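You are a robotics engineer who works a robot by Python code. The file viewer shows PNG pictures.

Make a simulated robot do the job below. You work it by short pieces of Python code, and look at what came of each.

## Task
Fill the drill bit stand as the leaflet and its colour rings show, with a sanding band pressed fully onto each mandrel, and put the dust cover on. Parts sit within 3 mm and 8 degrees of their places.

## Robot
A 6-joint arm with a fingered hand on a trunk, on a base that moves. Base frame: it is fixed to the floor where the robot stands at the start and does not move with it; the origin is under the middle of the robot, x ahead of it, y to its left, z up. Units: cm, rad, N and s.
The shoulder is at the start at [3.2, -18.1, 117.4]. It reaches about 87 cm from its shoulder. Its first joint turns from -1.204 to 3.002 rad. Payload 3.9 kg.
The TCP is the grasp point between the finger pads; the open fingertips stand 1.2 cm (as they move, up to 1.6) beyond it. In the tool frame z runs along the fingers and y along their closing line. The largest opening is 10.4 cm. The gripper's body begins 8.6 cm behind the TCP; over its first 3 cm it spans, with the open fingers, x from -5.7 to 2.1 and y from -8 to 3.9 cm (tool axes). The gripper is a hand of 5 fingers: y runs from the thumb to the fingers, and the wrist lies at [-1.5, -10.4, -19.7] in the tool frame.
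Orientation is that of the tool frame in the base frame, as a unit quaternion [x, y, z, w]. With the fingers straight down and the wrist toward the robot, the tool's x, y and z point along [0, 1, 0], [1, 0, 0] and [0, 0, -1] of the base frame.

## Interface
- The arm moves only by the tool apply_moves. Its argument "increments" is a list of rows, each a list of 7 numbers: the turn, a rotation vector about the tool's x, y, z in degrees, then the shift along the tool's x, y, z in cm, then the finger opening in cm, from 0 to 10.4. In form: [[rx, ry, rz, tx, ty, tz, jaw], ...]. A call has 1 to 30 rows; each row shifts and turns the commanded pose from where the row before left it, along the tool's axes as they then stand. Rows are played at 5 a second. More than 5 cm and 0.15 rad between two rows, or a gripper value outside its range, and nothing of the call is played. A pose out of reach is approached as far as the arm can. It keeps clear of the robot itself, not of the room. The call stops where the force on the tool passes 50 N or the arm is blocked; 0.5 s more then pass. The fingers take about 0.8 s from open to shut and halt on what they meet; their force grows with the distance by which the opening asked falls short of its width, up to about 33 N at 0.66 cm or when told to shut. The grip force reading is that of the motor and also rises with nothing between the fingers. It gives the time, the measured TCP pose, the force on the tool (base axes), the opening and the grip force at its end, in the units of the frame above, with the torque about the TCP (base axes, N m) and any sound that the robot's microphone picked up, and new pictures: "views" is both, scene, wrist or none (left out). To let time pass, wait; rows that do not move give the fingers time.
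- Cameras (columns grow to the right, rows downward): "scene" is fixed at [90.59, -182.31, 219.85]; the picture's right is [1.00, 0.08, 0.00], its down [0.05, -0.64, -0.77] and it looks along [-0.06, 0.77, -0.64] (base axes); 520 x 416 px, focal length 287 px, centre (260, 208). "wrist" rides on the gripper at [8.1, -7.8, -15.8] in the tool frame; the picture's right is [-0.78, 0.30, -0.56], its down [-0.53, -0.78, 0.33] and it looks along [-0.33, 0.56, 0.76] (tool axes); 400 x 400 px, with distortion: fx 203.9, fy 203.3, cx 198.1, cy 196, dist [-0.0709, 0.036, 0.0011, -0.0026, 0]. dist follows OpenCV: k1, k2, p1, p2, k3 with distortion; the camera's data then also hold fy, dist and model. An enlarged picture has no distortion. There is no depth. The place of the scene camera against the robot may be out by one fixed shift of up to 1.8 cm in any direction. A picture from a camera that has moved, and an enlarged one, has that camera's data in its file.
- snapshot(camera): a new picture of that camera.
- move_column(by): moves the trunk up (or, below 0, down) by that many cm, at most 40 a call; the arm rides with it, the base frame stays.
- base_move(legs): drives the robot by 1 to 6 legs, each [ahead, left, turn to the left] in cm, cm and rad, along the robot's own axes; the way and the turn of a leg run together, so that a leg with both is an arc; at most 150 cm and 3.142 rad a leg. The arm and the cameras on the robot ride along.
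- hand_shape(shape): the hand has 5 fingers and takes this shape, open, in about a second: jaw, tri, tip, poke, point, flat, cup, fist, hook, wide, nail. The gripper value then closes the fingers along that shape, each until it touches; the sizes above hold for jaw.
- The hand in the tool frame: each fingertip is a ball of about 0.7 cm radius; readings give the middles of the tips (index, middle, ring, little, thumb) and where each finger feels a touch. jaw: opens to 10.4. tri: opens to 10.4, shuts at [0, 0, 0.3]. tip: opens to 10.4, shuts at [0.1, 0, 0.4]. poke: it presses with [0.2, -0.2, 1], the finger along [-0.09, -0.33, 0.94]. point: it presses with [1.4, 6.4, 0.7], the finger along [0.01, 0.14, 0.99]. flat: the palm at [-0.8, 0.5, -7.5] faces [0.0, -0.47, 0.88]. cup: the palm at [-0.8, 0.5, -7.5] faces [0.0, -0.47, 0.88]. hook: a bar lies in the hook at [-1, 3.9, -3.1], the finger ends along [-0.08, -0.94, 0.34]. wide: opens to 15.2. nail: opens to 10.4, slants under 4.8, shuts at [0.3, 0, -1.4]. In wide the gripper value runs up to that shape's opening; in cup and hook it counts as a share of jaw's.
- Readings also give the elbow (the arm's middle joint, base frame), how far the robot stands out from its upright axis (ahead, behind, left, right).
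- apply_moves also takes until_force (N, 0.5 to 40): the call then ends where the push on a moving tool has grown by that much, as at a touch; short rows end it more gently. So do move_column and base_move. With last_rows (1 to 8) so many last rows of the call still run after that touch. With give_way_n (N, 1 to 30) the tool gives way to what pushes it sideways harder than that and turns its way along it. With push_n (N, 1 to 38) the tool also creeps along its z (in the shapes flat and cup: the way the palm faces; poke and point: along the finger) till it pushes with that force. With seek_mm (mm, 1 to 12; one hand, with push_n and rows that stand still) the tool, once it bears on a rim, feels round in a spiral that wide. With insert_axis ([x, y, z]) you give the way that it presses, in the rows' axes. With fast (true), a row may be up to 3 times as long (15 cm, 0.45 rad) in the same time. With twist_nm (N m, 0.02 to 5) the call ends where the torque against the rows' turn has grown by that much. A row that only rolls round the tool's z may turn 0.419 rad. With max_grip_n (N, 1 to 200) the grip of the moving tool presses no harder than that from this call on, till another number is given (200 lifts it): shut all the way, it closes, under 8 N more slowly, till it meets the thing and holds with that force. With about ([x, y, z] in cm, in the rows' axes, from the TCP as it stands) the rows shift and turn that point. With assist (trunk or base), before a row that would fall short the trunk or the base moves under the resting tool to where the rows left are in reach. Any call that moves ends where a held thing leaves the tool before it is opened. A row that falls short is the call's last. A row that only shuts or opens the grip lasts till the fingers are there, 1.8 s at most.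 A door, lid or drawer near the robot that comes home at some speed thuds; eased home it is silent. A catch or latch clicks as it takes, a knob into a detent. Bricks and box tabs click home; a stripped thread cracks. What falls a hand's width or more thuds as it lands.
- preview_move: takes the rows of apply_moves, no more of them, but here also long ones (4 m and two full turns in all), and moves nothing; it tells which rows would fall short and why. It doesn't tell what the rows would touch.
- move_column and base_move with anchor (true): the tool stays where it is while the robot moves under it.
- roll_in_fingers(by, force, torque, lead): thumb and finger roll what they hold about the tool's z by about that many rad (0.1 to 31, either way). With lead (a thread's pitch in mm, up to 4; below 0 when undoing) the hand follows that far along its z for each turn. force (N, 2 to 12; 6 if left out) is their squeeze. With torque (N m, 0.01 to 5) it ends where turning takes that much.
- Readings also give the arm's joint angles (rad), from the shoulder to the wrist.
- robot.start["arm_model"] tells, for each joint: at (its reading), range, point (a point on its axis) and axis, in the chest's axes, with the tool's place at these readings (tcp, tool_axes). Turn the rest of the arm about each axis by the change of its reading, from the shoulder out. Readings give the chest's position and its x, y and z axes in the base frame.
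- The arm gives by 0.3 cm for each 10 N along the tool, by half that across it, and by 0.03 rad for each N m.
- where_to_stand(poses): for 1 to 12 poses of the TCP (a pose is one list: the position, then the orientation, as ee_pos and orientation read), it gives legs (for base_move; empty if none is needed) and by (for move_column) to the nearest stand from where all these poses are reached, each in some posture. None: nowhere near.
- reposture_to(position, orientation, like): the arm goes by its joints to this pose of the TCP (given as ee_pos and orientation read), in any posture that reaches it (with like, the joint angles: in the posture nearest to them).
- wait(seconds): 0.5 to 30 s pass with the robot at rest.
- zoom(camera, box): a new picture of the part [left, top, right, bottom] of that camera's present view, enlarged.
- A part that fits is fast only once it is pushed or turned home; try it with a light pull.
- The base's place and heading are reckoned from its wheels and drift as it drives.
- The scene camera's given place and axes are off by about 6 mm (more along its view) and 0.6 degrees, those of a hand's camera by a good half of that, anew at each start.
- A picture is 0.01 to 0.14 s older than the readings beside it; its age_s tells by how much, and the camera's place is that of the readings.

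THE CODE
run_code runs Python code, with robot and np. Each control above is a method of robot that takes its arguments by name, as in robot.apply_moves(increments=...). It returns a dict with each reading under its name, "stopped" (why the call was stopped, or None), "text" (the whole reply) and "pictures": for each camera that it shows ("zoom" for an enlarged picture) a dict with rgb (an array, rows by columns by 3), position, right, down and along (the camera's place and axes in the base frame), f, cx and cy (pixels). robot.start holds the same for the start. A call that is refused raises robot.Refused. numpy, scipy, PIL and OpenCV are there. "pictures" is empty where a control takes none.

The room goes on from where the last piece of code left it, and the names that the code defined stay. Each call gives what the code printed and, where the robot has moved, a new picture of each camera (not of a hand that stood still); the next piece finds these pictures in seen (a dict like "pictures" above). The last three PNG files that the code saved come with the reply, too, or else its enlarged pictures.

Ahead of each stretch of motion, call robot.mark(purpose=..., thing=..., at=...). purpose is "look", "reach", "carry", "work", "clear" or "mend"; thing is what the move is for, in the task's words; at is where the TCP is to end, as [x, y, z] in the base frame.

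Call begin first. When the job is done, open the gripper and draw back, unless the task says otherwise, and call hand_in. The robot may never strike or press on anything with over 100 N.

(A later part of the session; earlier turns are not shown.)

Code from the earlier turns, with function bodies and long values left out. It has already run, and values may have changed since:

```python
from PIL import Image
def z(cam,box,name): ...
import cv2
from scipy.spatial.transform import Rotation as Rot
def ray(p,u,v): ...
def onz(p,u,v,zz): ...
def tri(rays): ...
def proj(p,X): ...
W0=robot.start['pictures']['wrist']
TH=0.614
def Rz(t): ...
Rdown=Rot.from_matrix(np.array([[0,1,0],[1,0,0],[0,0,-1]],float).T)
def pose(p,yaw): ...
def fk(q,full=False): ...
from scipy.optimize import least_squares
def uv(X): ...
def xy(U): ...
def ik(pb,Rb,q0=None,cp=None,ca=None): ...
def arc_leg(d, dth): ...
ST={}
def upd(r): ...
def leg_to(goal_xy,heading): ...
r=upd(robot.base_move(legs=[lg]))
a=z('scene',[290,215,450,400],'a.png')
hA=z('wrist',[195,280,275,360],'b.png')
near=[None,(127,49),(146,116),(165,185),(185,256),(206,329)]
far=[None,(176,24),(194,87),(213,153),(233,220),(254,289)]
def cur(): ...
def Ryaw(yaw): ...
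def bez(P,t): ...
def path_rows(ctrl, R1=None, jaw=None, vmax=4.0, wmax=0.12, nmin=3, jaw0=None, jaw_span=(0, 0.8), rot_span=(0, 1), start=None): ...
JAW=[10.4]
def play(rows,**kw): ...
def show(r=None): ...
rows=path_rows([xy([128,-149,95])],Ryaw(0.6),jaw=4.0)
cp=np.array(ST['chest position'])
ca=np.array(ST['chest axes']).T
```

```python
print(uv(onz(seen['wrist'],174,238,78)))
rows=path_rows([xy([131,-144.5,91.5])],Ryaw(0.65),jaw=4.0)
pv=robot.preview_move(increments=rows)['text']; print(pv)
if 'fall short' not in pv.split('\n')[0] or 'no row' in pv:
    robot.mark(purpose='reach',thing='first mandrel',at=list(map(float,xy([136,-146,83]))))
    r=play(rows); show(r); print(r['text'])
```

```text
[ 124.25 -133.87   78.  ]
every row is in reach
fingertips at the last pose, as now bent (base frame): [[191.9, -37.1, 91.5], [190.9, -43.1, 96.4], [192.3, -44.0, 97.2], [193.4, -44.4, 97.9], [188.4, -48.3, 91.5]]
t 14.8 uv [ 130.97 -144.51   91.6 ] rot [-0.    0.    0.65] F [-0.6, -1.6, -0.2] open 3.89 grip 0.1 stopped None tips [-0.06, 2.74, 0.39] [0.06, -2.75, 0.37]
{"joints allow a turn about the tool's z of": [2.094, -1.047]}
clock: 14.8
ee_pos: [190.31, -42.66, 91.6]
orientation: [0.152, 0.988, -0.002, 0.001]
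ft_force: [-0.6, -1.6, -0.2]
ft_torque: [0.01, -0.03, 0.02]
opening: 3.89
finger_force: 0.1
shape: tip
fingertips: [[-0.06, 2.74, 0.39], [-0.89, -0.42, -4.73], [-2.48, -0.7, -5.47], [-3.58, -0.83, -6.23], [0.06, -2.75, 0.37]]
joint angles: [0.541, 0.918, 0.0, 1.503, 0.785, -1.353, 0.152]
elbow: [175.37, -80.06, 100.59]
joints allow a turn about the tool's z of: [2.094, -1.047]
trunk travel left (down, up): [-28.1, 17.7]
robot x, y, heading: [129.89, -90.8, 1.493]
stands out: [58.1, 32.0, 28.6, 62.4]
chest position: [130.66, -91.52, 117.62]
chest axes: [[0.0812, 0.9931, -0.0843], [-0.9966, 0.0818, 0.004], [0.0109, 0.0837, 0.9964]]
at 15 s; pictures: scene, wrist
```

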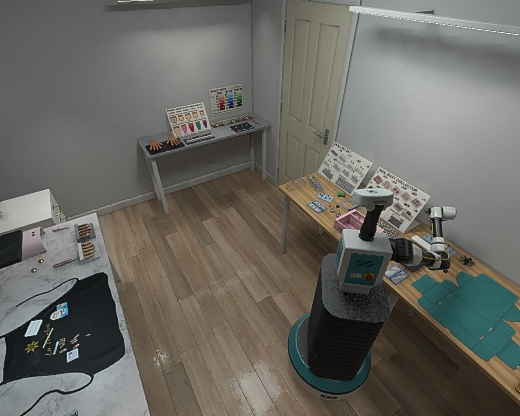

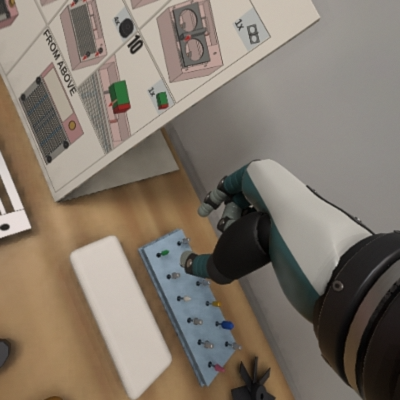

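```python
def zz_(box,name=None,cam='wrist'):
    p=robot.zoom(camera=cam,box=[int(round(x)) for x in box])['pictures']['zoom']
    p['tcp']=np.array(ST['ee_pos']); p['quat']=np.array(ST['orientation']); p['tips']=np.array(ST['fingertips'])
    if name: Image.fromarray(p['rgb']).save(name)
    return p
hB1=zz_([145,228,225,308],'a.png')
hB2=zz_([170,300,250,380],'b.png')
fB=zz_([165,190,255,280],'c.png')
np.set_printoptions(precision=4)
print({k:v for k,v in hB1.items() if k!='rgb'})
print({k:v for k,v in hA.items() if k!='rgb'})
for P in (W0,hB1):
    R=Rot.from_quat(P['quat'] if 'quat' in P else robot.start['orientation']); t=P['tcp'] if 'tcp' in P else np.array(robot.start['ee_pos'])
    print(R.inv().apply(P['position']-t),R.inv().apply(P['right']),R.inv().apply(P['down']),R.inv().apply(P['along']))
np.set_printoptions(precision=2)
```

```text
{'position': array([180.3 , -47.58, 107.5 ]), 'right': array([0.8271, 0.0532, 0.5595]), 'down': array([ 0.2781, -0.9038, -0.3252]), 'along': array([ 0.4884,  0.4246, -0.7624]), 'f': 990.8, 'cx': 263.9, 'cy': -156.4, 'age_s': 0.04, 'tcp': array([190.31, -42.66,  91.6 ]), 'quat': array([ 0.152,  0.988, -0.002,  0.001]), 'tips': array([[-0.06,  2.74,  0.39],
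       [-0.89, -0.42, -4.73],
       [-2.48, -0.7 , -5.47],
       [-3.58, -0.83, -6.23],
       [ 0.06, -2.75,  0.37]])}
{'position': array([159.87, -54.15, 122.54]), 'right': array([0.7988, 0.2331, 0.5547]), 'down': array([ 0.4694, -0.8182, -0.3321]), 'along': array([ 0.3764,  0.5257, -0.7629]), 'f': 958.9, 'cx': 18.7, 'cy': -400.1, 'age_s': 0.037}
[  8.0625  -7.7125 -15.9177] [-0.7749  0.297  -0.5579] [-0.5358 -0.7769  0.3305] [-0.3353  0.5552  0.7612]
[  8.0272  -7.7593 -15.8926] [-0.7743  0.2973 -0.5586] [-0.5361 -0.7772  0.3294] [-0.3362  0.5545  0.7613]
at 15 s; pictures: a.png, b.png, c.png
```

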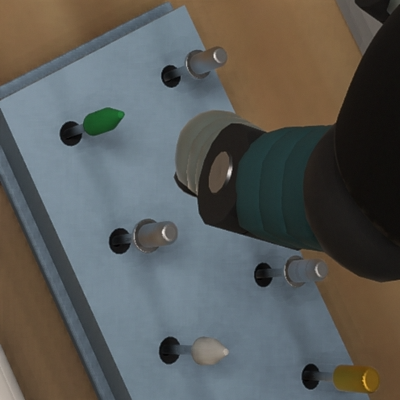

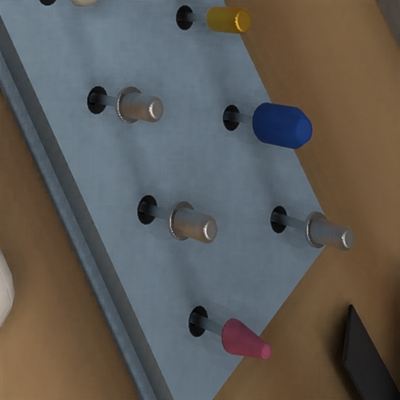

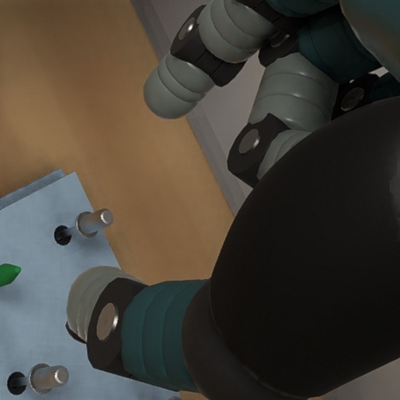

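```python
from scipy import ndimage as ndi
def hole_fit(p,c,rad=20,frac=0.5,dbg=None):
    g=p['rgb'].astype(np.float32).mean(2); S=4
    x0,y0=int(round(c[0]))-rad,int(round(c[1]))-rad
    if x0<0 or y0<0 or x0+2*rad+1>g.shape[1] or y0+2*rad+1>g.shape[0]:
        g=np.pad(g,rad*2,mode='edge'); sub=g[y0+2*rad:y0+4*rad+1,x0+2*rad:x0+4*rad+1]
    else: sub=g[y0:y0+2*rad+1,x0:x0+2*rad+1]
    sub=cv2.resize(sub,None,fx=S,fy=S,interpolation=cv2.INTER_CUBIC)
    n=sub.shape[0]; yy,xx=np.mgrid[:n,:n]; rr=np.hypot(xx-n/2,yy-n/2)/S
    lo=np.percentile(sub[rr<rad*0.5],10); hi=np.percentile(sub[rr>rad*0.7],50)
    m=(sub<lo+frac*(hi-lo))&(rr<rad*0.9)
    lab,k=ndi.label(m)
    if k==0: return None
    sz=ndi.sum(m*(rr<rad*0.6),lab,range(1,k+1)); m=lab==(1+np.argmax(sz))
    cs,_=cv2.findContours(m.astype(np.uint8),cv2.RETR_EXTERNAL,cv2.CHAIN_APPROX_NONE)
    pts=max(cs,key=len)[:,0,:].astype(np.float32)
    return (pts+0.5)/S-0.5+np.array([x0,y0])
def circ_fit(p,pts,zplane,r0=None,away=None):
    # back-project the outline to a level plane and fit a circle robustly
    Q=np.array([onz(p,u,v,zplane)[:2] for u,v in pts[::2]])
    c=Q.mean(0)
    if away is not None:
        d=np.array(p['position'][:2])-c; d/=np.linalg.norm(d)
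        w=(Q-c)/np.linalg.norm(Q-c,axis=1)[:,None]
        Q=Q[w@(-d)<away]
    f=(lambda x:np.linalg.norm(Q-x[:2],axis=1)-(x[2] if r0 is None else r0))
    s=least_squares(f,np.r_[c,0.3] if r0 is None else c,loss='cauchy',f_scale=0.012)
    return np.r_[s.x[:2],zplane],(s.x[2] if r0 is None else r0),np.median(np.abs(s.fun))
obs={'A':[(hA,{(0,1):(127,49),(0,2):(146,116),(0,3):(165,185),(0,4):(185,256),(0,5):(206,329),(1,1):(176,24),(1,2):(194,87),(1,3):(213,153),(1,4):(233,220),(1,5):(254,289)},13)],
 'B':[(hB1,{(0,0):(71,133),(1,0):(171,75),(0,1):(120,241),(1,2):(263,274),(0,2):(169,350),(1,3):(311,376)},20),(hB2,{(1,3):(185,17),(0,3):(97,100),(1,4):(231,117),(0,4):(147,210),(1,5):(279,219),(0,5):(198,321)},22)]}
HO={}
for vn,lst in obs.items():
    for p,d,rad in lst:
        for k,c in d.items():
            X,rr,e=circ_fit(p,hole_fit(p,c,rad),79.8,away=0.6)
            HO.setdefault(k,[]).append((vn,p,proj(p,X))); print(vn,k,uv(X),round(rr,3),round(e,3))
for k,l in sorted(HO.items()):
    if len(set(v[0] for v in l))>1:
        x,e=tri([ray(p,*c) for _,p,c in l]); print(k,uv(x),e)
for n,p1,P2,p2 in [('M01',(163,47),hB1,(169,232)),('M12',(231,87),hB1,(321,270)),('M03',(204,188),hB2,(155,109)),('M04',(225,263),hB2,(208,230)),('M15',(297,299),hB2,(346,239))]:
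    x,e=tri([ray(hA,*p1),ray(P2,*p2)]); print(n,uv(x),e)
```

```text
A (0, 1) [ 132.3  -149.18   79.8 ] 0.327 0.003
A (0, 2) [ 132.3  -152.49   79.8 ] 0.327 0.005
A (0, 3) [ 132.3 -155.8   79.8] 0.33 0.004
A (0, 4) [ 132.3  -159.11   79.8 ] 0.329 0.004
A (0, 5) [ 132.29 -162.42   79.8 ] 0.328 0.003
A (1, 1) [ 135.99 -149.19   79.8 ] 0.323 0.005
A (1, 2) [ 136.   -152.49   79.8 ] 0.329 0.004
A (1, 3) [ 135.99 -155.8    79.8 ] 0.327 0.004
A (1, 4) [ 135.99 -159.11   79.8 ] 0.324 0.006
A (1, 5) [ 136.   -162.43   79.8 ] 0.327 0.005
B (0, 0) [ 132.   -145.99   79.8 ] 0.34 0.002
B (1, 0) [ 135.76 -146.01   79.8 ] 0.34 0.002
B (0, 1) [ 131.99 -149.35   79.8 ] 0.341 0.002
B (1, 2) [ 135.75 -152.71   79.8 ] 0.341 0.002
B (0, 2) [ 131.99 -152.71   79.8 ] 0.342 0.002
B (1, 3) [ 135.75 -156.08   79.8 ] 0.343 0.003
B (1, 3) [ 135.75 -156.08   79.8 ] 0.342 0.002
B (0, 3) [ 131.98 -156.07   79.8 ] 0.344 0.002
B (1, 4) [ 135.75 -159.45   79.8 ] 0.342 0.003
B (0, 4) [ 131.98 -159.44   79.8 ] 0.345 0.002
B (1, 5) [ 135.75 -162.82   79.8 ] 0.345 0.003
B (0, 5) [ 131.98 -162.82   79.8 ] 0.346 0.003
(0, 1) [ 131.63 -149.03   80.67] [0.109, 0.109]
(0, 2) [ 131.53 -152.22   80.83] [0.112, 0.112]
(0, 3) [ 131.44 -155.38   80.98] [0.111, 0.111]
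(0, 4) [ 131.38 -158.55   81.08] [0.107, 0.107]
(0, 5) [ 131.34 -161.72   81.15] [0.105, 0.105]
(1, 2) [ 135.17 -152.23   80.8 ] [0.113, 0.113]
(1, 3) [ 135.04 -155.41   81.01] [0.149, 0.075, 0.075]
(1, 4) [ 134.94 -158.52   81.13] [0.108, 0.108]
(1, 5) [ 134.87 -161.67   81.22] [0.102, 0.102]
M01 [ 131.73 -148.93   83.42] [0.099, 0.099]
M12 [ 135.49 -152.27   83.24] [0.144, 0.144]
M03 [ 131.53 -155.25   83.76] [0.133, 0.133]
M04 [ 131.36 -158.37   83.94] [0.123, 0.123]
M15 [ 134.86 -161.52   84.09] [0.086, 0.086]
at 15 s; pictures: none, as the robot has not moved
```

```python
rows=path_rows([xy([134.5,-145.5,89.5]),xy([135.2,-145.8,87])],Ryaw(0.25),jaw=2.2,vmax=2.5)
pv=robot.preview_move(increments=rows)['text']; print(pv)
r=play(rows); show(r)
P=r['pictures']['wrist']
print(proj(P,xy([135.2,-145.8,81])))
hC1=zz_([160,205,240,285],'a.png')
hC2=zz_([130,250,250,370],'b.png')
hC3=zz_([110,190,310,390],'c.png')
```

```text
every row is in reach
fingertips at the last pose, as now bent (base frame): [[196.1, -39.1, 86.7], [194.8, -42.1, 91.8], [195.8, -43.4, 92.6], [196.6, -44.2, 93.3], [192.5, -43.3, 86.8]]
t 16.1 uv [ 135.21 -145.64   87.19] rot [-0.   -0.    0.25] F [-1.0, 0.4, -0.2] open 2.1 grip 0.1 stopped None tips [0.02, 1.74, 0.46] [-0.07, -1.87, 0.34]
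{"joints allow a turn about the tool's z of": [1.222, -1.047]}
Traceback (most recent call last):
  File "code22", line 5, in <module>
    P=r['pictures']['wrist']
      ~~~~~~~~~~~~~^^^^^^^^^
KeyError: 'wrist'
at 16 s; pictures: scene, wrist
```

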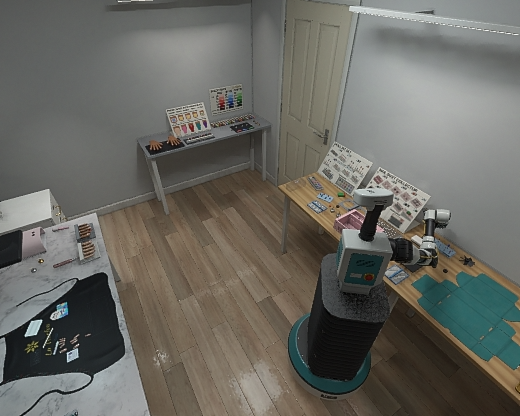

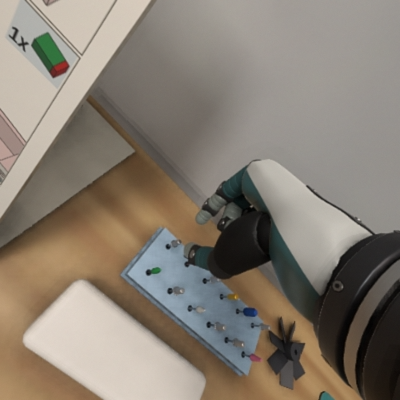

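```python
hC1=zz_([138,225,218,305],'a.png')
hC2=zz_([183,285,268,370],'b.png')
fC=zz_([160,195,230,265],'c.png')
```

```text
at 16 s; pictures: a.png, b.png, c.png
```

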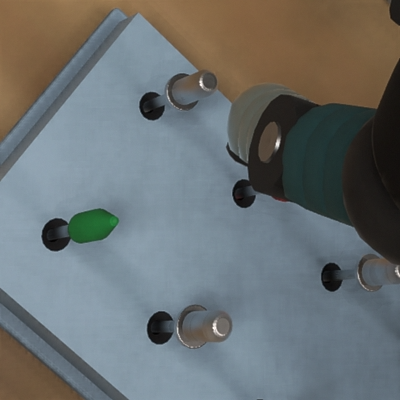

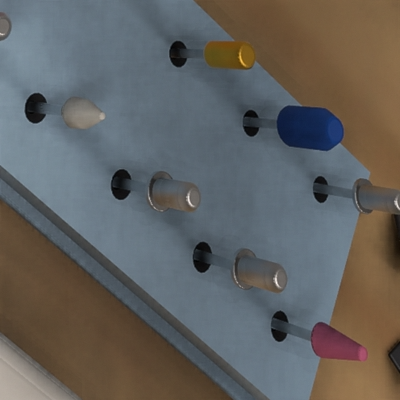

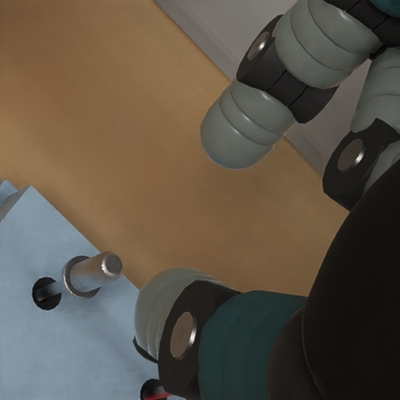

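```python
obs['C']=[(hC1,{(1,0):(152,106),(0,0):(56,235),(0,1):(160,328),(1,2):(332,277)},24),(hC2,{(0,2):(36,108),(1,3):(178,53),(0,3):(121,184),(1,4):(251,123),(0,4):(202,257),(1,5):(321,189),(0,5):(279,326)},24)]
OB=[]
for vn,lst in obs.items():
    for p,d,rad in lst:
        for k,c in d.items():
            X,rr,e=circ_fit(p,hole_fit(p,c,rad),81,away=0.6)
            OB.append((vn,p,k,proj(p,X)))
            if vn=='C': print(k,uv(X),round(rr,3),round(e,3))
def camRt(p): 
    M=np.array([p['right'],p['down'],p['along']]).T; U_,_,Vt=np.linalg.svd(M); return U_@Vt,np.array(p['position'],float)
def pj(R,t,p,X):
    v=R.T@(X-t); return np.array([p['cx']+p['f']*v[0]/v[2],p['cy']+p['f']*v[1]/v[2]])
views=['A','B','C']
def res(x,verbose=False):
    dR=Rot.from_rotvec(x[:3]).as_matrix(); dt=x[3:6]; hu,hv,hz,hy,pit,sp=x[6:12]; out=[]
    for vn,p,k,c in OB:
        i=views.index(vn); n=x[12+6*i:18+6*i]
        R,t=camRt(p); t=t+R@dt+n[:3]; R=Rot.from_rotvec(n[3:]).as_matrix()@R@dR
        X=xy(np.array([hu,hv,hz])+Rz(hy).apply([k[0]*sp,-k[1]*pit,0]))
        out+=list((pj(R,t,p,X)-c)/0.3)
    if verbose: print('rms px',np.std(out)*0.3)
    out+=list(x[:3]/0.005)+list(x[3:6]/0.3)
    for i in range(len(views)): out+=list(x[12+6*i:15+6*i]/0.03)+list(x[15+6*i:18+6*i]/0.001)
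    return np.array(out)
x0=np.r_[np.zeros(6),131.5,-146,81,0,3.2,3.6,np.zeros(6*len(views))]
s=least_squares(res,x0); res(s.x,True); sd=np.sqrt(np.diag(np.linalg.inv(s.jac.T@s.jac)))
np.set_printoptions(precision=4)
print(s.x[:12]); print(sd[:12]); print(s.x[12:].reshape(-1,6))
np.set_printoptions(precision=2)
```

```text
(1, 0) [ 134.86 -146.24   81.  ] 0.329 0.002
(0, 0) [ 131.24 -146.23   81.  ] 0.332 0.002
(0, 1) [ 131.23 -149.46   81.  ] 0.331 0.002
(1, 2) [ 134.83 -152.7    81.  ] 0.329 0.003
(0, 2) [ 131.21 -152.69   81.  ] 0.329 0.002
(1, 3) [ 134.82 -155.92   81.  ] 0.329 0.002
(0, 3) [ 131.2  -155.92   81.  ] 0.332 0.002
(1, 4) [ 134.81 -159.16   81.  ] 0.33 0.004
(0, 4) [ 131.18 -159.16   81.  ] 0.332 0.003
(1, 5) [ 134.79 -162.39   81.  ] 0.33 0.004
(0, 5) [ 131.17 -162.4    81.  ] 0.333 0.004
rms px 0.06524932422619348
[   0.0028    0.0045    0.0059   -0.7912    0.039    -0.6005  130.5789 -145.5258   81.0815   -0.0088    3.2088    3.6095]
[0.002  0.0018 0.0027 0.1996 0.1557 0.2451 0.1234 0.1297 0.3114 0.0034 0.0091 0.011 ]
[[ 0.019  -0.0007  0.0051  0.0002 -0.001  -0.0002]
 [-0.0259 -0.0203  0.0306 -0.0003  0.0004 -0.0011]
 [ 0.0069  0.0211 -0.0357  0.0008  0.0003  0.0011]]
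at 16 s; pictures: none, as the robot has not moved
```

```python
from PIL import ImageDraw
MR=np.array([[-0.7746,0.2971,-0.5583],[-0.536,-0.777,0.33],[-0.3358,0.5548,0.7612]]).T
U_,_,Vt=np.linalg.svd(MR); MR=U_@Vt
def toolR(p): return camRt(p)[0]@MR.T
for P in (hB1,hC1):
    print(np.round(toolR(P).T@(P['position']-P['tcp']),3), np.round((Rot.from_matrix(toolR(P))*Rot.from_quat(P['quat']).inv()).as_rotvec(),4))
def draw(p,pts,name,scale=2,circles=()):
    im=Image.fromarray(p['rgb']).resize((p['rgb'].shape[1]*scale,p['rgb'].shape[0]*scale),Image.BICUBIC); d=ImageDraw.Draw(im)
    for c in pts:
        u,v=(np.array(c)+0.5)*scale; d.line([u-5,v,u+5,v],fill=(255,0,0)); d.line([u,v-5,u,v+5],fill=(255,0,0))
    for c,rr in circles:
        u,v=(np.array(c)+0.5)*scale; d.ellipse([u-rr*scale,v-rr*scale,u+rr*scale,v+rr*scale],outline=(0,255,255))
    im.save(name)
for P,nm in ((fB,'a.png'),(fC,'b.png')):
    cs=[]
    for i in (0,4):
        X=P['tcp']+toolR(P)@P['tips'][i]; cs.append((proj(P,X),0.7*P['f']/((X-P['position'])@P['along'])))
    print(cs); draw(P,[c for c,_ in cs],nm,circles=cs)
```

```text
[  8.02  -7.77 -15.89] [-0. -0. -0.]
[  7.94  -8.03 -15.87] [ 0.  0. -0.]
[(array([158.43,  91.83]), np.float64(29.748641268166264)), (array([ 75.1 , 312.49]), np.float64(34.9221021999411))]
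[(array([212.78, 120.31]), np.float64(39.301134251980514)), (array([153.85, 308.81]), np.float64(43.69899098605038))]
at 16 s; pictures: a.png, b.png
```

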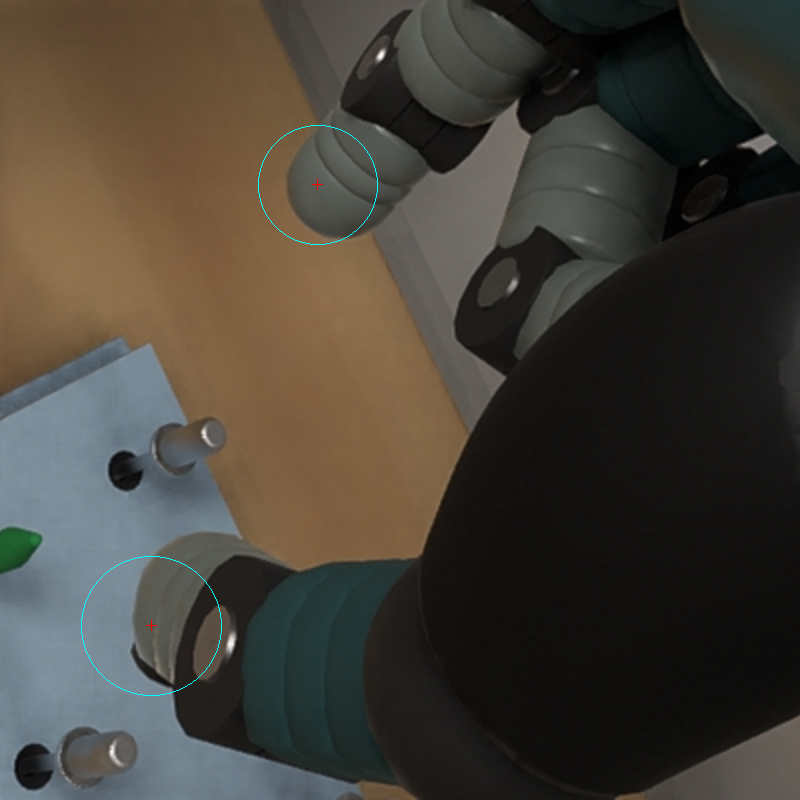

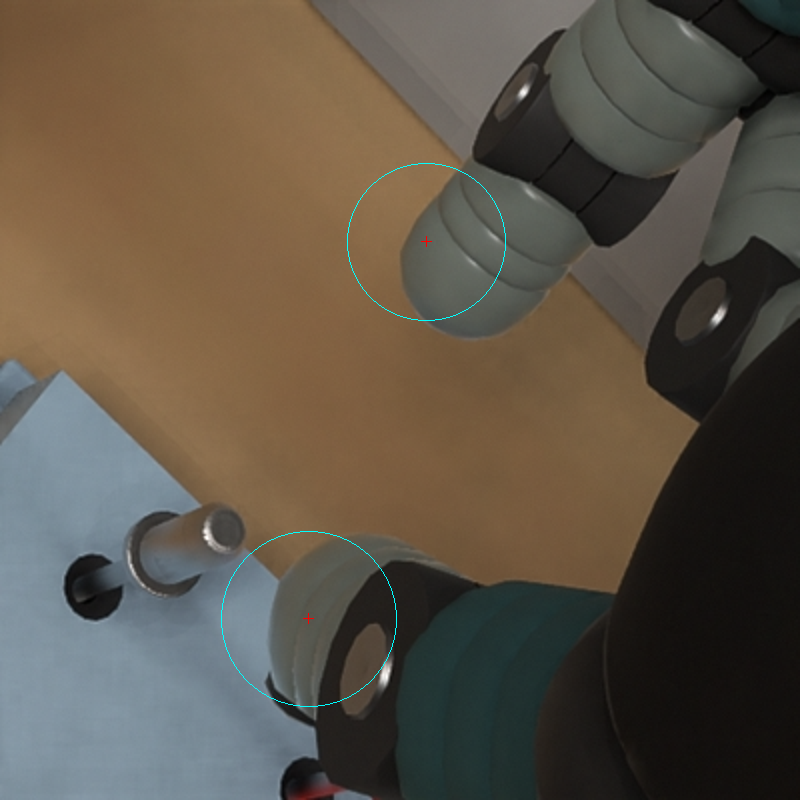

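```python
q=robot.snapshot(camera='wrist'); print(q.keys()); print(q['text'])
q=robot.zoom(camera='wrist',box=[160,195,230,265]); print(q.keys()); print(q['text'])
q=robot.preview_move(increments=[[0,0,0,0,0,0,2.2]]); print(q.keys(),q['text'])
print(r['text'])
```

```text
dict_keys(['stopped', 'text', 'taken', 'pictures'])
taken
dict_keys(['stopped', 'text', '5.65 times; it has an f, cx and cy of its own', 'pictures'])
5.65 times; it has an f, cx and cy of its own
dict_keys(['stopped', 'text', 'every row is in reach', 'fingertips at the last pose, as now bent (base frame)', 'pictures']) every row is in reach
fingertips at the last pose, as now bent (base frame): [[195.5, -39.9, 86.7], [194.8, -42.1, 91.8], [195.8, -43.4, 92.6], [196.7, -44.2, 93.3], [193.1, -42.6, 86.8]]
clock: 16.1
ee_pos: [194.42, -41.14, 87.19]
orientation: [0.345, 0.938, 0.0, 0.001]
ft_force: [-1.0, 0.4, -0.2]
ft_torque: [-0.05, -0.01, 0.05]
opening: 2.1
finger_force: 0.1
shape: tip
fingertips: [[0.02, 1.74, 0.46], [-0.89, -0.42, -4.73], [-2.48, -0.7, -5.47], [-3.74, -0.82, -6.19], [-0.07, -1.87, 0.34]]
joint angles: [0.642, 0.747, 0.0, 1.265, 0.4, -1.297, 0.398]
elbow: [172.32, -75.9, 98.72]
joints allow a turn about the tool's z of: [1.222, -1.047]
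trunk travel left (down, up): [-28.1, 17.7]
robot x, y, heading: [129.89, -90.8, 1.493]
stands out: [59.0, 32.0, 28.6, 66.2]
chest position: [130.65, -91.47, 117.62]
chest axes: [[0.0812, 0.9931, -0.0847], [-0.9966, 0.0819, 0.004], [0.0109, 0.0841, 0.9964]]
at 16 s; pictures: scene, wrist, 049_zoom.png
```

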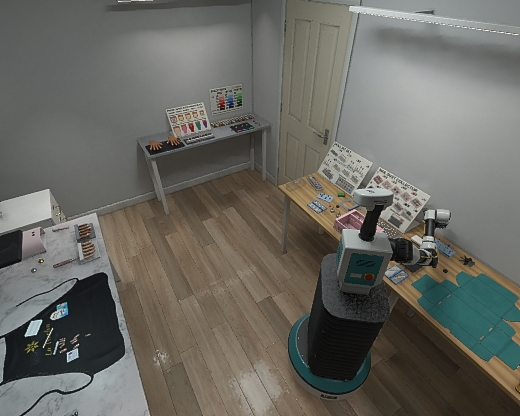

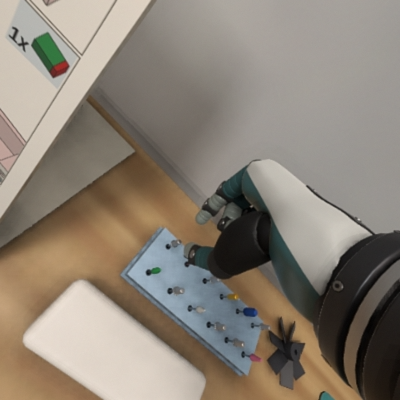

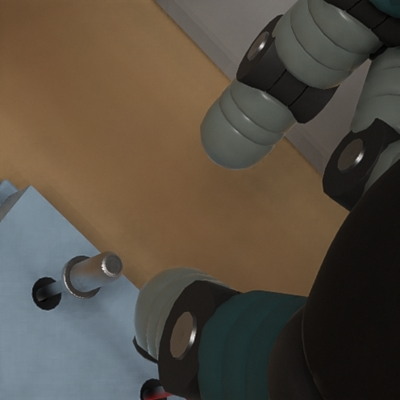

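```python
r=upd(robot.wait(seconds=0.5)); show(r); print(r['text'])
P=zz_([160,195,230,265]); print(P['position'],fC['position'],np.round(toolR(P).T@(P['position']-P['tcp']),3))
```

```text
t 16.6 uv [ 135.2  -145.62   87.21] rot [-0.   -0.    0.25] F [-0.7, 0.4, 0.2] open 2.15 grip 0.1 stopped None tips [0.02, 1.74, 0.46] [-0.07, -1.87, 0.34]
{'mean force': [-0.1, 0.02, 0.27]}
clock: 16.6
ee_pos: [194.4, -41.13, 87.21]
orientation: [0.345, 0.939, 0.001, 0.002]
ft_force: [-0.7, 0.4, 0.2]
mean force: [-0.1, 0.02, 0.27]
ft_torque: [0.03, 0.01, 0.01]
opening: 2.15
finger_force: 0.1
shape: tip
fingertips: [[0.02, 1.74, 0.46], [-0.89, -0.42, -4.73], [-2.48, -0.7, -5.47], [-3.74, -0.82, -6.19], [-0.07, -1.87, 0.34]]
joint angles: [0.641, 0.747, 0.0, 1.267, 0.398, -1.295, 0.398]
elbow: [172.24, -75.56, 98.36]
trunk travel left (down, up): [-28.1, 17.7]
robot x, y, heading: [129.89, -90.8, 1.493]
stands out: [59.0, 32.0, 28.6, 66.2]
chest position: [130.65, -91.48, 117.62]
chest axes: [[0.0812, 0.9931, -0.0846], [-0.9966, 0.0818, 0.004], [0.0108, 0.084, 0.9964]]
[183.12 -42.11 103.06] [183.17 -42.1  103.06] [  7.94  -8.03 -15.87]
at 17 s; pictures: scene, wrist, 053_zoom.png
```

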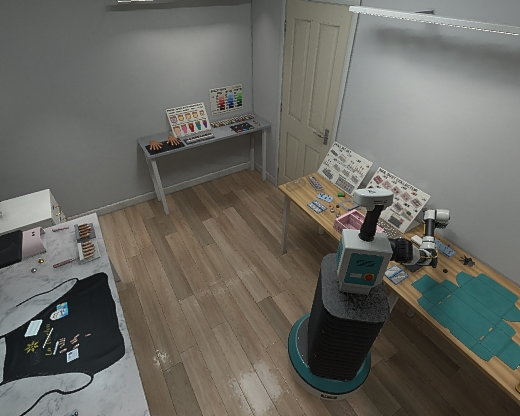

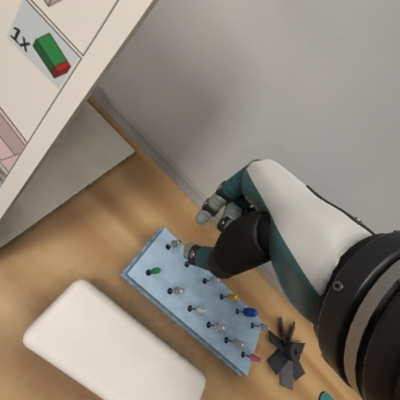

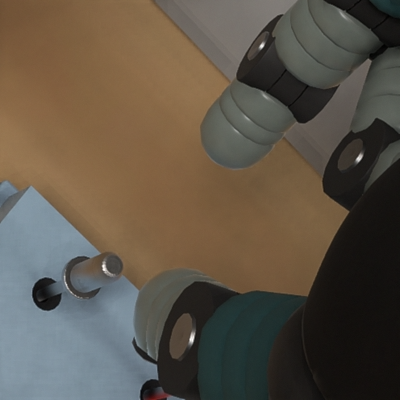

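```python
def edge_pts(p,c,r0,angs,w=10,ch=None):
    im=cv2.GaussianBlur(p['rgb'].astype(np.float32),(0,0),0.8)
    g=im[...,0]-im[...,2] if ch is None else ch(im)
    out=[]
    for a_ in angs:
        t=np.arange(r0-w,r0+w,0.1); xs=c[0]+t*np.cos(a_); ys=c[1]+t*np.sin(a_)
        v=ndi.map_coordinates(g,[ys,xs],order=1); d=np.abs(ndi.gaussian_filter1d(v,8,order=1))
        i=np.argmax(d); out.append((xs[i],ys[i]))
    return np.array(out)
def fitc(Q,c,r0):
    s=least_squares(lambda x:np.linalg.norm(Q-x[:2],axis=1)-x[2],[c[0],c[1],r0],loss='cauchy',f_scale=0.4); return s.x,np.median(np.abs(s.fun))
TB=[]
for P,c,r0,nm in ((fB,(170,93),26,'a.png'),(fC,(236,134),35,'b.png')):
    Q=edge_pts(P,c,r0,np.radians(np.arange(65,205,4))); x,e=fitc(Q,c,r0)
    d=np.array([(x[0]-P['cx'])/P['f'],(x[1]-P['cy'])/P['f'],1]); 
    R,t=camRt(P); v=R.T@(P['tcp']+toolR(P)@P['tips'][0]-t); v2=MR.T@(P['tips'][0]-np.array([8.02,-7.77,-15.89]))
    print(x,e,'seen',d*v[2],'r',x[2]/P['f']*v[2],'pred given cam',v,'pred rigid',v2)
    draw(P,Q,nm,circles=[(x[:2],x[2])])
hA['tcp']=np.array([168.62,-47.02,106.51]); print(toolR(hA).T@(hA['position']-hA['tcp']))
def res2(x,rigid,verbose=False):
    dR=Rot.from_rotvec(x[:3]).as_matrix(); dt=x[3:6]; hu,hv,hz,hy,pit,sp=x[6:12]; out=[]
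    for vn,p,k,c in OB:
        i=views.index(vn); n=x[12+6*i:18+6*i]
        R,t=camRt(p)
        if rigid: t=p['tcp']+toolR(p)@np.array([8.02,-7.77,-15.89])
        t=t+R@dt+n[:3]; R=Rot.from_rotvec(n[3:]).as_matrix()@R@dR
        X=xy(np.array([hu,hv,hz])+Rz(hy).apply([k[0]*sp,-k[1]*pit,0]))
        out+=list((pj(R,t,p,X)-c)/0.1)
    out+=list(x[:3]/0.005)+list(x[3:6]/0.3)
    for i in range(len(views)): out+=list(x[12+6*i:15+6*i]/0.03)+list(x[15+6*i:18+6*i]/0.001)
    return np.array(out)
np.set_printoptions(precision=4)
for rigid in (0,1):
    s=least_squares(res2,x0,args=(rigid,)); print(rigid,s.cost,s.x[:12]); print(s.x[12:].reshape(-1,6))
np.set_printoptions(precision=2)
```

```text
[170.01  92.08  26.87] 0.15351616173963833 seen [ 0.56  1.55 20.94] r 0.6323338355458873 pred given cam [ 0.29  1.54 20.94] pred rigid [ 0.29  1.54 20.94]
[235.88 133.32  35.98] 0.1921320237771198 seen [ 0.33  2.27 20.51] r 0.6408130749855396 pred given cam [-0.08  2.04 20.51] pred rigid [-0.11  2.29 20.41]
[  8.21  -7.83 -15.99]
0 18.257317226748373 [   0.0042    0.0044    0.0052   -0.8699    0.0428   -0.6519  130.5338 -145.4589   81.0515   -0.0077    3.2114    3.614 ]
[[ 0.0151  0.0014 -0.0051 -0.0001 -0.0013 -0.0003]
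 [-0.0204 -0.0268  0.0549  0.0004  0.0008 -0.0008]
 [ 0.0053  0.0254 -0.0498  0.0003  0.0002  0.001 ]]
1 12.128740315280641 [   0.0023    0.0054    0.0078   -0.3278    0.272    -0.3608  130.9724 -145.8823   81.2637   -0.0111    3.1857    3.5851]
[[ 0.0053 -0.007  -0.01   -0.0004 -0.001  -0.0004]
 [ 0.0007  0.0003  0.0513  0.0008  0.0006 -0.0007]
 [-0.006   0.0068 -0.0413  0.0002  0.0002  0.0009]]
at 17 s; pictures: a.png, b.png
```

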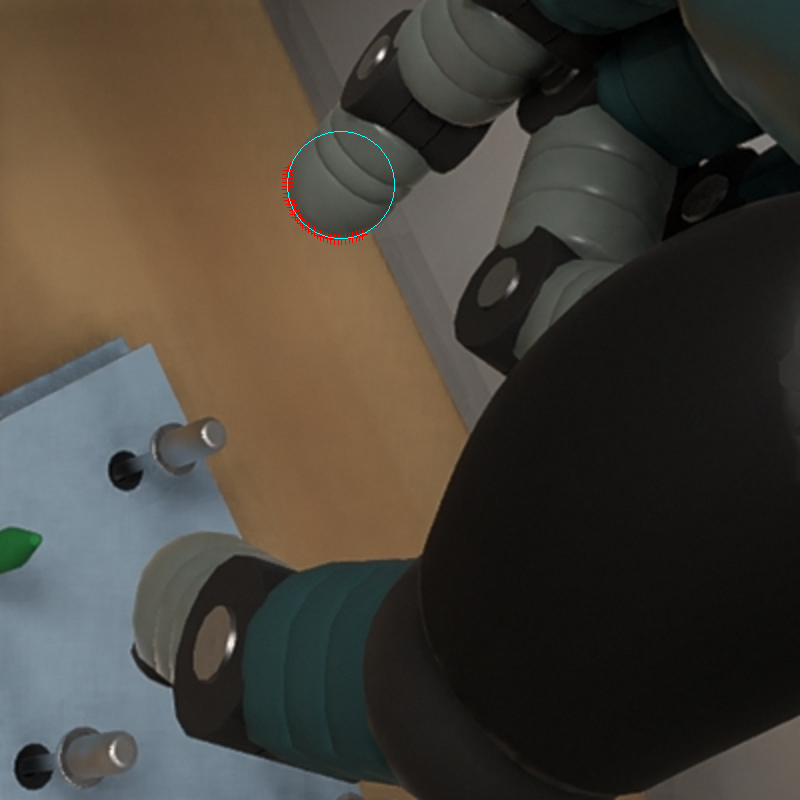

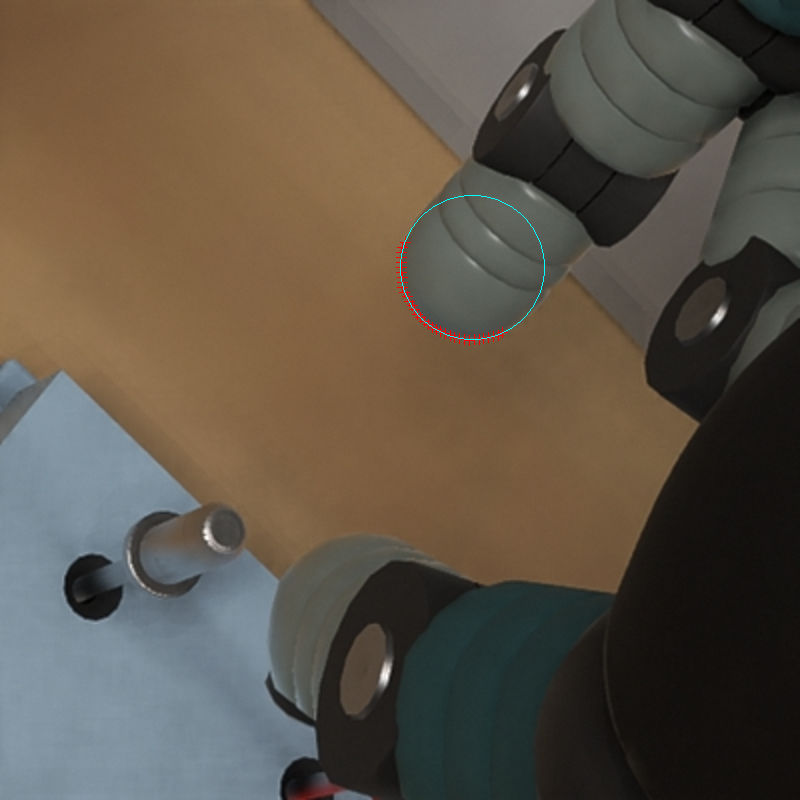

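```python
CT0=np.array([8.06,-7.83,-15.9])
tipobs=[]
for P,c in ((fB,(170.01,92.08)),(fC,(235.88,133.32))):
    tipobs.append((P['tips'][0],np.array([(c[0]-P['cx'])/P['f'],(c[1]-P['cy'])/P['f']])))
def res3(x):
    dR=Rot.from_rotvec(x[:3]).as_matrix(); dt=x[3:6]; hu,hv,hz,hy=x[6:10]; pit,sp=3.2,3.6; out=[]
    for vn,p,k,c in OB:
        i=views.index(vn); n=x[12+6*i:18+6*i]
        R,t=camRt(p); t=0.5*(t+p['tcp']+toolR(p)@CT0)
        t=t+R@dt+n[:3]; R=Rot.from_rotvec(n[3:]).as_matrix()@R@dR
        X=xy(np.array([hu,hv,hz])+Rz(hy).apply([k[0]*sp,-k[1]*pit,0]))
        out+=list((pj(R,t,p,X)-c)/0.1)
    for tp,d in tipobs:
        v=(MR@dR).T@(tp-(CT0+MR@dt)); out+=list((v[:2]-d*v[2])/0.07)
    out+=list(x[:3]/0.005)+list(x[3:6]/0.3)+list(x[10:12])
    for i in range(len(views)): out+=list(x[12+6*i:15+6*i]/0.07)+list(x[15+6*i:18+6*i]/0.002)
    return np.array(out)
np.set_printoptions(precision=4)
s=least_squares(res3,x0); sd=np.sqrt(np.diag(np.linalg.inv(s.jac.T@s.jac))); print(s.cost,s.x[:10],sd[:10]); print(s.x[12:].reshape(-1,6))
CAL=s.x.copy()
CR=MR@Rot.from_rotvec(CAL[:3]).as_matrix(); CT=CT0+MR@CAL[3:6]; print(CT)
np.set_printoptions(precision=2)
def withpose(p,R,t):
    q=dict(p); q['right'],q['down'],q['along']=R[:,0],R[:,1],R[:,2]; q['position']=t; return q
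def inH(p,vn):
    i=views.index(vn); n=CAL[12+6*i:18+6*i]; R,t=camRt(p); t=0.5*(t+p['tcp']+toolR(p)@CT0)
    t=t+R@CAL[3:6]+n[:3]; R=Rot.from_rotvec(n[3:]).as_matrix()@R@Rot.from_rotvec(CAL[:3]).as_matrix()
    Rh=Rz(TH+CAL[9]).as_matrix(); return withpose(p,Rh.T@R,Rh.T@(t-xy(CAL[6:9])))
A_,B1,B2,C1,C2,FC,FB=inH(hA,'A'),inH(hB1,'B'),inH(hB2,'B'),inH(hC1,'C'),inH(hC2,'C'),inH(fC,'C'),inH(fB,'B')
for n,l in [('M10',[(B1,(219,56)),(C1,(207,81))]),('M01',[(A_,(163,47)),(B1,(169,232)),(C1,(222,326))]),('M03',[(A_,(204,188)),(B2,(155,109)),(C2,(193,197))]),('M04',[(A_,(225,263)),(B2,(208,230)),(C2,(280,278))])]:
    print(n,tri([ray(p,*c) for p,c in l]))
big=zz_([165,232,195,262],'a.png')
BG=inH(big,'C')
draw(BG,[proj(BG,[3.6,0,h]) for h in np.arange(0,3.1,0.5)],'a.png')
```

```text
10.010160727811527 [   0.003     0.0047    0.0061   -0.4081    0.0122   -0.4342  130.9365 -145.6466   81.2595   -0.0092] [0.0021 0.0016 0.0028 0.0547 0.0628 0.2292 0.1389 0.0703 0.188  0.0036]
[[ 0.0292 -0.0215 -0.0275 -0.0002 -0.0016 -0.0009]
 [ 0.0107 -0.0388  0.0749  0.001   0.0013 -0.0008]
 [-0.0399  0.0602 -0.0474  0.0004 -0.0001  0.0008]]
[  8.5154  -8.2016 -15.9986]
M10 (array([3.69, 0.1 , 2.73]), [0.003, 0.003])
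M01 (array([ 0.04, -3.1 ,  2.81]), [0.014, 0.019, 0.018])
M03 (array([ 0.07, -9.49,  2.81]), [0.046, 0.011, 0.036])
M04 (array([  0.02, -12.69,   2.81]), [0.044, 0.01, 0.048])
at 17 s; pictures: a.png
```

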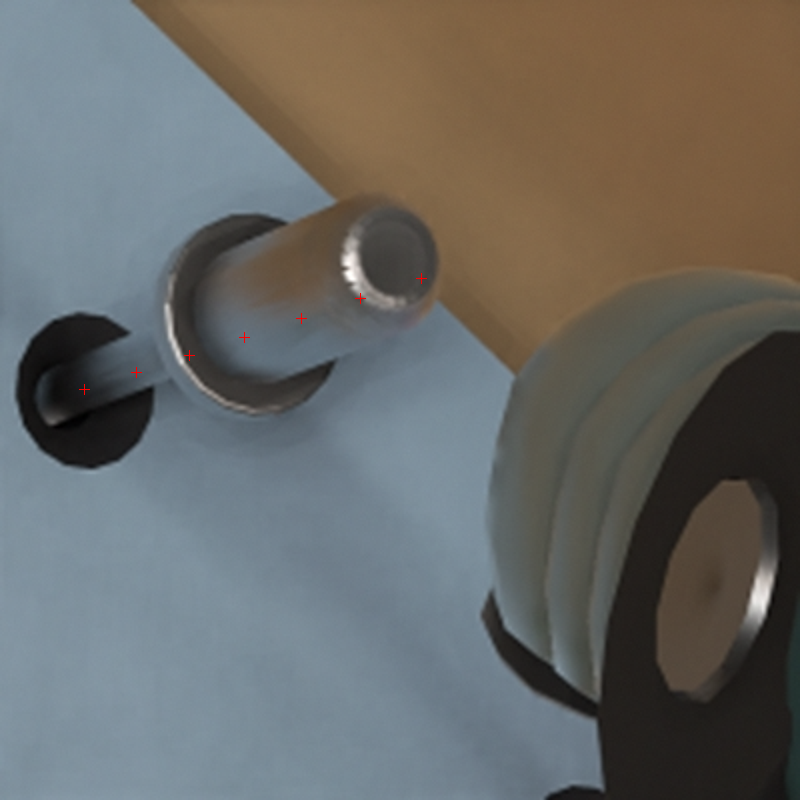

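```python
def tool_of(p):
    Rc,tc=camRt(p); Rt=Rc@CR.T; return Rt,tc-Rt@CT
Rt,tt=tool_of(C1); print(tt,Rot.from_matrix(Rt@Rdown.as_matrix().T).as_rotvec())
PIN=np.array([0.03,0,0.38])
def rel_rows(ctrl,dR=None,**kw):
    # control points and end rotation given in the present tool frame
    return path_rows(ctrl,Rot.identity() if dR is None else dR,start=(np.zeros(3),Rot.identity()),**kw)
tgt=np.array([3.67,0.08,2.35])
d=Rt.T@(tgt-tt)-PIN; print(d)
rows=rel_rows([[d[0],d[1],d[2]*0.2],[d[0],d[1],d[2]*0.5],d],jaw=1.8,vmax=1.2)
print(np.array(rows))
r=play(rows); show(r)
hD1=zz_([150,200,230,280],'a.png'); hD2=zz_([150,260,290,400],'b.png')
```

```text
[4.2  0.05 5.87] [ 0.   -0.    0.26]
[ 0.14 -0.51  3.14]
[[ 0.    0.    0.    0.08 -0.29  0.53  2.08]
 [ 0.    0.    0.    0.05 -0.18  0.99  1.95]
 [ 0.    0.    0.    0.01 -0.03  1.01  1.83]
 [ 0.    0.    0.    0.   -0.    0.61  1.8 ]]
t 17.8 uv [ 134.48 -145.69   84.  ] rot [-0.   -0.    0.25] F [-0.1, -0.1, -0.3] open 1.92 grip 0.1 stopped None tips [0.06, 1.64, 0.42] [0.03, -1.72, 0.34]
{"joints allow a turn about the tool's z of": [1.222, -1.047]}
at 18 s; pictures: scene, wrist, a.png, b.png
```

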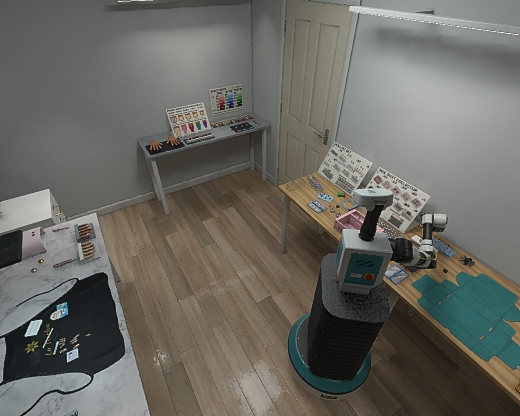

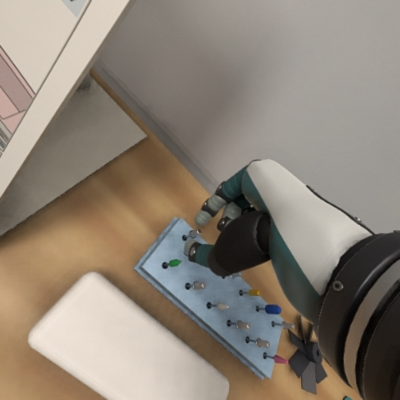

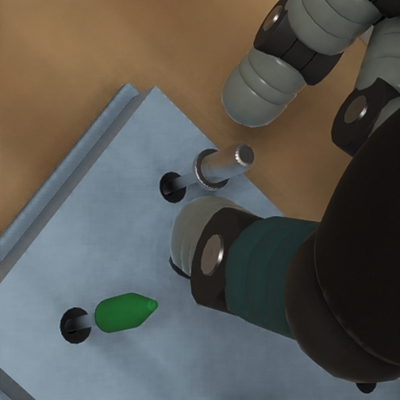

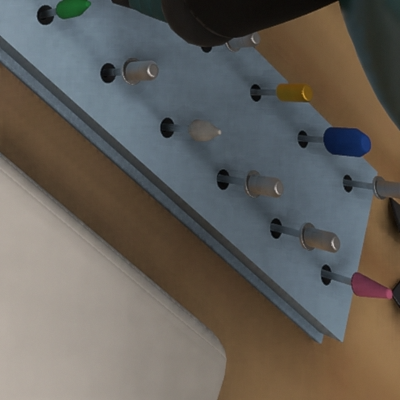

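```python
HOLD={(i,j):np.array([3.6*i,-3.2*j,0.]) for i in (0,1) for j in range(6)}
def cam_odo(p):
    # calibrated camera pose in the odometry frame
    R,t=camRt(p); Rt=R@MR.T; tcp=0.5*(t-Rt@CT0+p['tcp'])
    return Rt@CR,tcp+Rt@CT
def obj_T(o): return Rz(o[3]).as_matrix(),np.array(o[:3],float)
def cam_obj(p,o):
    R,t=cam_odo(p); Ro,to=obj_T(o); return Ro.T@R,Ro.T@(t-to)
def snap():
    p=robot.snapshot(camera='wrist')['pictures']['wrist']; p['tcp']=np.array(ST['ee_pos']); p['tips']=np.array(ST['fingertips']); return p
def zoom_at(c,size=67,name=None):
    l=int(np.clip(round(c[0]-size/2),0,400-size)); t=int(np.clip(round(c[1]-size/2),0,400-size))
    return zz_([l,t,l+size,t+size],name)
def tiles(W,R,t,pts,size=80,marg=9):
    px={k:proj(withpose(W,R,t),X) for k,X in pts.items()}
    todo=[k for k in px if 5<px[k][0]<395 and 5<px[k][1]<395]; out=[]
    while todo:
        k0=min(todo,key=lambda k:px[k][1]); grp=[k0]
        for k in sorted(todo,key=lambda k:np.linalg.norm(px[k]-px[k0])):
            g=np.array([px[j] for j in grp+[k]])
            if k!=k0 and np.all(np.ptp(g,axis=0)<size-2*marg): grp.append(k)
        g=np.array([px[j] for j in grp]); out.append((zoom_at((g.max(0)+g.min(0))/2,size),grp)); todo=[k for k in todo if k not in grp]
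    return out
def pnp(ms,R0,t0,sz=0.12,st=0.002,spx=0.15):
    # ms: (picture, point, pixel); priors on height and tilt
    def mk(x): return Rot.from_rotvec([0,0,x[5]]).as_matrix()@Rot.from_rotvec([x[3],x[4],0]).as_matrix()@R0,t0+x[:3]
    def f(x):
        R,t=mk(x); return np.r_[np.concatenate([(pj(R,t,p,X)-c)/spx for p,X,c in ms]),x[2]/sz,x[3:5]/st,x[5]/0.1,x[:2]/5]
    s=least_squares(f,np.zeros(6)); s=least_squares(f,s.x,loss='soft_l1')
    return (*mk(s.x),np.abs(s.fun[:-6]).reshape(-1,2).max(1)*spx,s.x)
def locate_holder(o,verbose=True):
    W=snap(); R0,t0=cam_obj(W,o); R,t=R0,t0
    TL=tiles(W,R,t,HOLD)
    for it in range(2):
        ms=[];ks=[]
        for p,grp in TL:
            q=withpose(p,R,t)
            for k in grp:
                c=proj(q,HOLD[k]); rp=0.33*p['f']/((HOLD[k]-t)@R[:,2])
                if not(rp<c[0]<400-rp and rp<c[1]<400-rp): continue
                try:
                    X,rr,e=circ_fit(q,hole_fit(q,c,int(rp*(2.2 if it==0 else 1.7))),0,away=0.6)
                except Exception: continue
                if abs(rr-0.326)<0.02 and e<0.008: ms.append((p,HOLD[k],proj(q,X))); ks.append(k)
        R,t,e,x=pnp(ms,R0,t0)
    Rc,tc=cam_odo(W); Ro=Rc@R.T; yaw=np.arctan2(Ro[1,0],Ro[0,0]); to=tc-Ro@t
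    onew=np.array([to[0],to[1],o[2],yaw])
    Rt=R@CR.T; tt=t-Rt@CT
    if verbose: print('holder',len(ms),'holes, max px',round(e.max(),2),'dz,tilt',np.round(x[2:5],4).tolist(),'tool',tt,np.round(Rot.from_matrix(Rt@Rdown.as_matrix().T).as_rotvec(),4).tolist())
    return dict(R=R,t=t,Rt=Rt,tt=tt,o=onew,W=W)
OH=np.r_[xy(CAL[6:9]),TH+CAL[9]]
LD=locate_holder(OH); OH=LD['o']; print(OH)
print('pinch point',LD['tt']+LD['Rt']@PIN)
P=withpose(zoom_at((200,228),50),LD['R'],LD['t'])
cs=[(proj(P,LD['tt']+LD['Rt']@np.array(tp)),0.64*P['f']/np.linalg.norm(np.array(tp)-CT)) for tp in (ST['fingertips'][0],ST['fingertips'][4])]
draw(P,[proj(P,LD['tt']+LD['Rt']@PIN),proj(P,[3.69,0.1,2.8])],'a.png',circles=cs)
```

```text
holder 10 holes, max px 0.12 dz,tilt [0.0122, -0.0009, -0.0002] tool [3.57 0.06 2.74] [-0.0009, -0.0008, 0.2608]
[190.86 -43.67  81.26   0.6 ]
pinch point [3.56 0.08 2.36]
at 18 s; pictures: a.png
```

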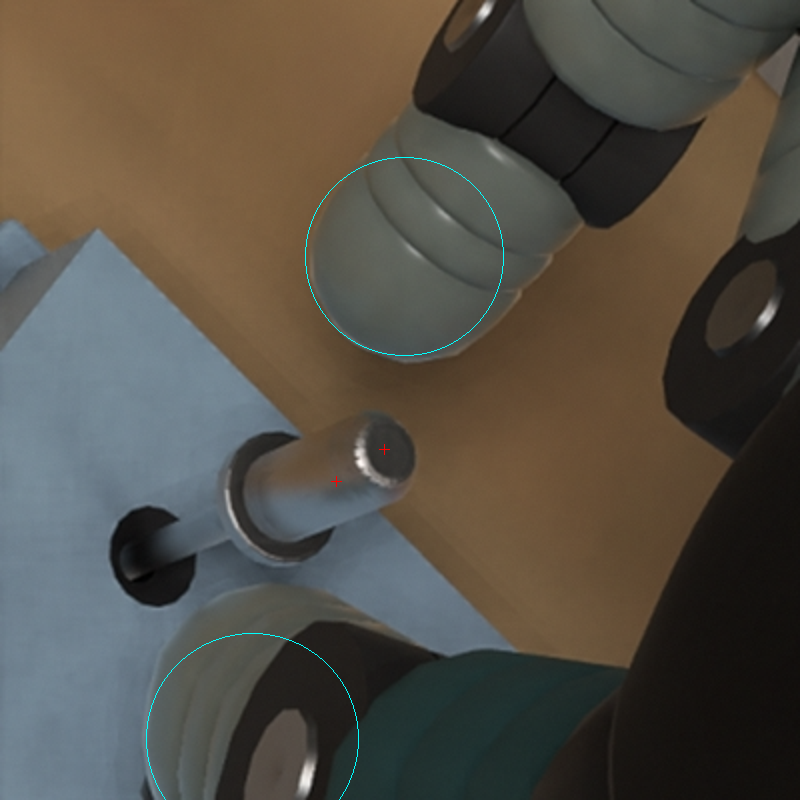

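```python
r=play([[0,0,0,0,0.08,0,0.9],[0,0,0,0,0,0,0]],max_grip_n=12); show(r); print(r['text'])
LE=locate_holder(OH)
P=withpose(zoom_at((198,230),40),LE['R'],LE['t'])
cs=[(proj(P,LE['tt']+LE['Rt']@np.array(tp)),0.64*P['f']/np.linalg.norm(np.array(tp)-CT)) for tp in (ST['fingertips'][0],ST['fingertips'][4])]
draw(P,[proj(P,LE['tt']+LE['Rt']@PIN),proj(P,[3.69,0.1,2.8])],'a.png',circles=cs)
```

```text
t 19.5 uv [ 134.55 -145.6    83.98] rot [-0.   -0.    0.25] F [-0.2, 0.1, -0.3] open 0.01 grip 6.8 stopped stopped in row 2: the held thing left the tool; the commanded pose is now the measured one tips [0.05, 0.77, 0.39] [-0.01, -0.78, 0.4]
{"joints allow a turn about the tool's z of": [1.222, -1.047], 'stopped in row 2': 'the held thing left the tool; the commanded pose is now the measured one'}
clock: 19.5
ee_pos: [193.86, -41.49, 83.98]
orientation: [0.344, 0.939, 0.001, 0.002]
ft_force: [-0.2, 0.1, -0.3]
ft_torque: [-0.01, 0.02, 0.0]
opening: 0.01
finger_force: 6.8
shape: tip
fingertips: [[0.05, 0.77, 0.39], [-0.9, -0.32, -4.75], [-2.48, -0.7, -5.47], [-3.58, -0.78, -6.22], [-0.01, -0.78, 0.4]]
joint angles: [0.59, 0.726, 0.0, 1.248, 0.384, -1.227, 0.412]
elbow: [171.7, -76.48, 97.16]
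joints allow a turn about the tool's z of: [1.222, -1.047]
trunk travel left (down, up): [-28.1, 17.7]
robot x, y, heading: [129.89, -90.8, 1.493]
stands out: [58.8, 32.0, 28.6, 65.8]
chest position: [130.65, -91.49, 117.62]
chest axes: [[0.0812, 0.9931, -0.0845], [-0.9966, 0.0818, 0.0039], [0.0108, 0.0839, 0.9964]]
stopped in row 2: the held thing left the tool; the commanded pose is now the measured one
Traceback (most recent call last):
  File "code32", line 3, in <module>
    LE=locate_holder(OH)
  File "code31", line 46, in locate_holder
    R,t,e,x=pnp(ms,R0,t0)
            ~~~^^^^^^^^^^
  File "code31", line 30, in pnp
    s=least_squares(f,np.zeros(6)); s=least_squares(f,s.x,loss='soft_l1')
  File "code31", line 29, in f
    R,t=mk(x); return np.r_[np.concatenate([(pj(R,t,p,X)-c)/spx for p,X,c in ms]),x[2]/sz,x[3:5]/st,x[5]/0.1,x[:2]/5]
                            ~~~~~~~~~~~~~~^^^^^^^^^^^^^^^^^^^^^^^^^^^^^^^^^^^^^^^
ValueError: need at least one array to concatenate
at 19 s; pictures: scene, wrist, 067_zoom.png, 068_zoom.png, 069_zoom.png
```

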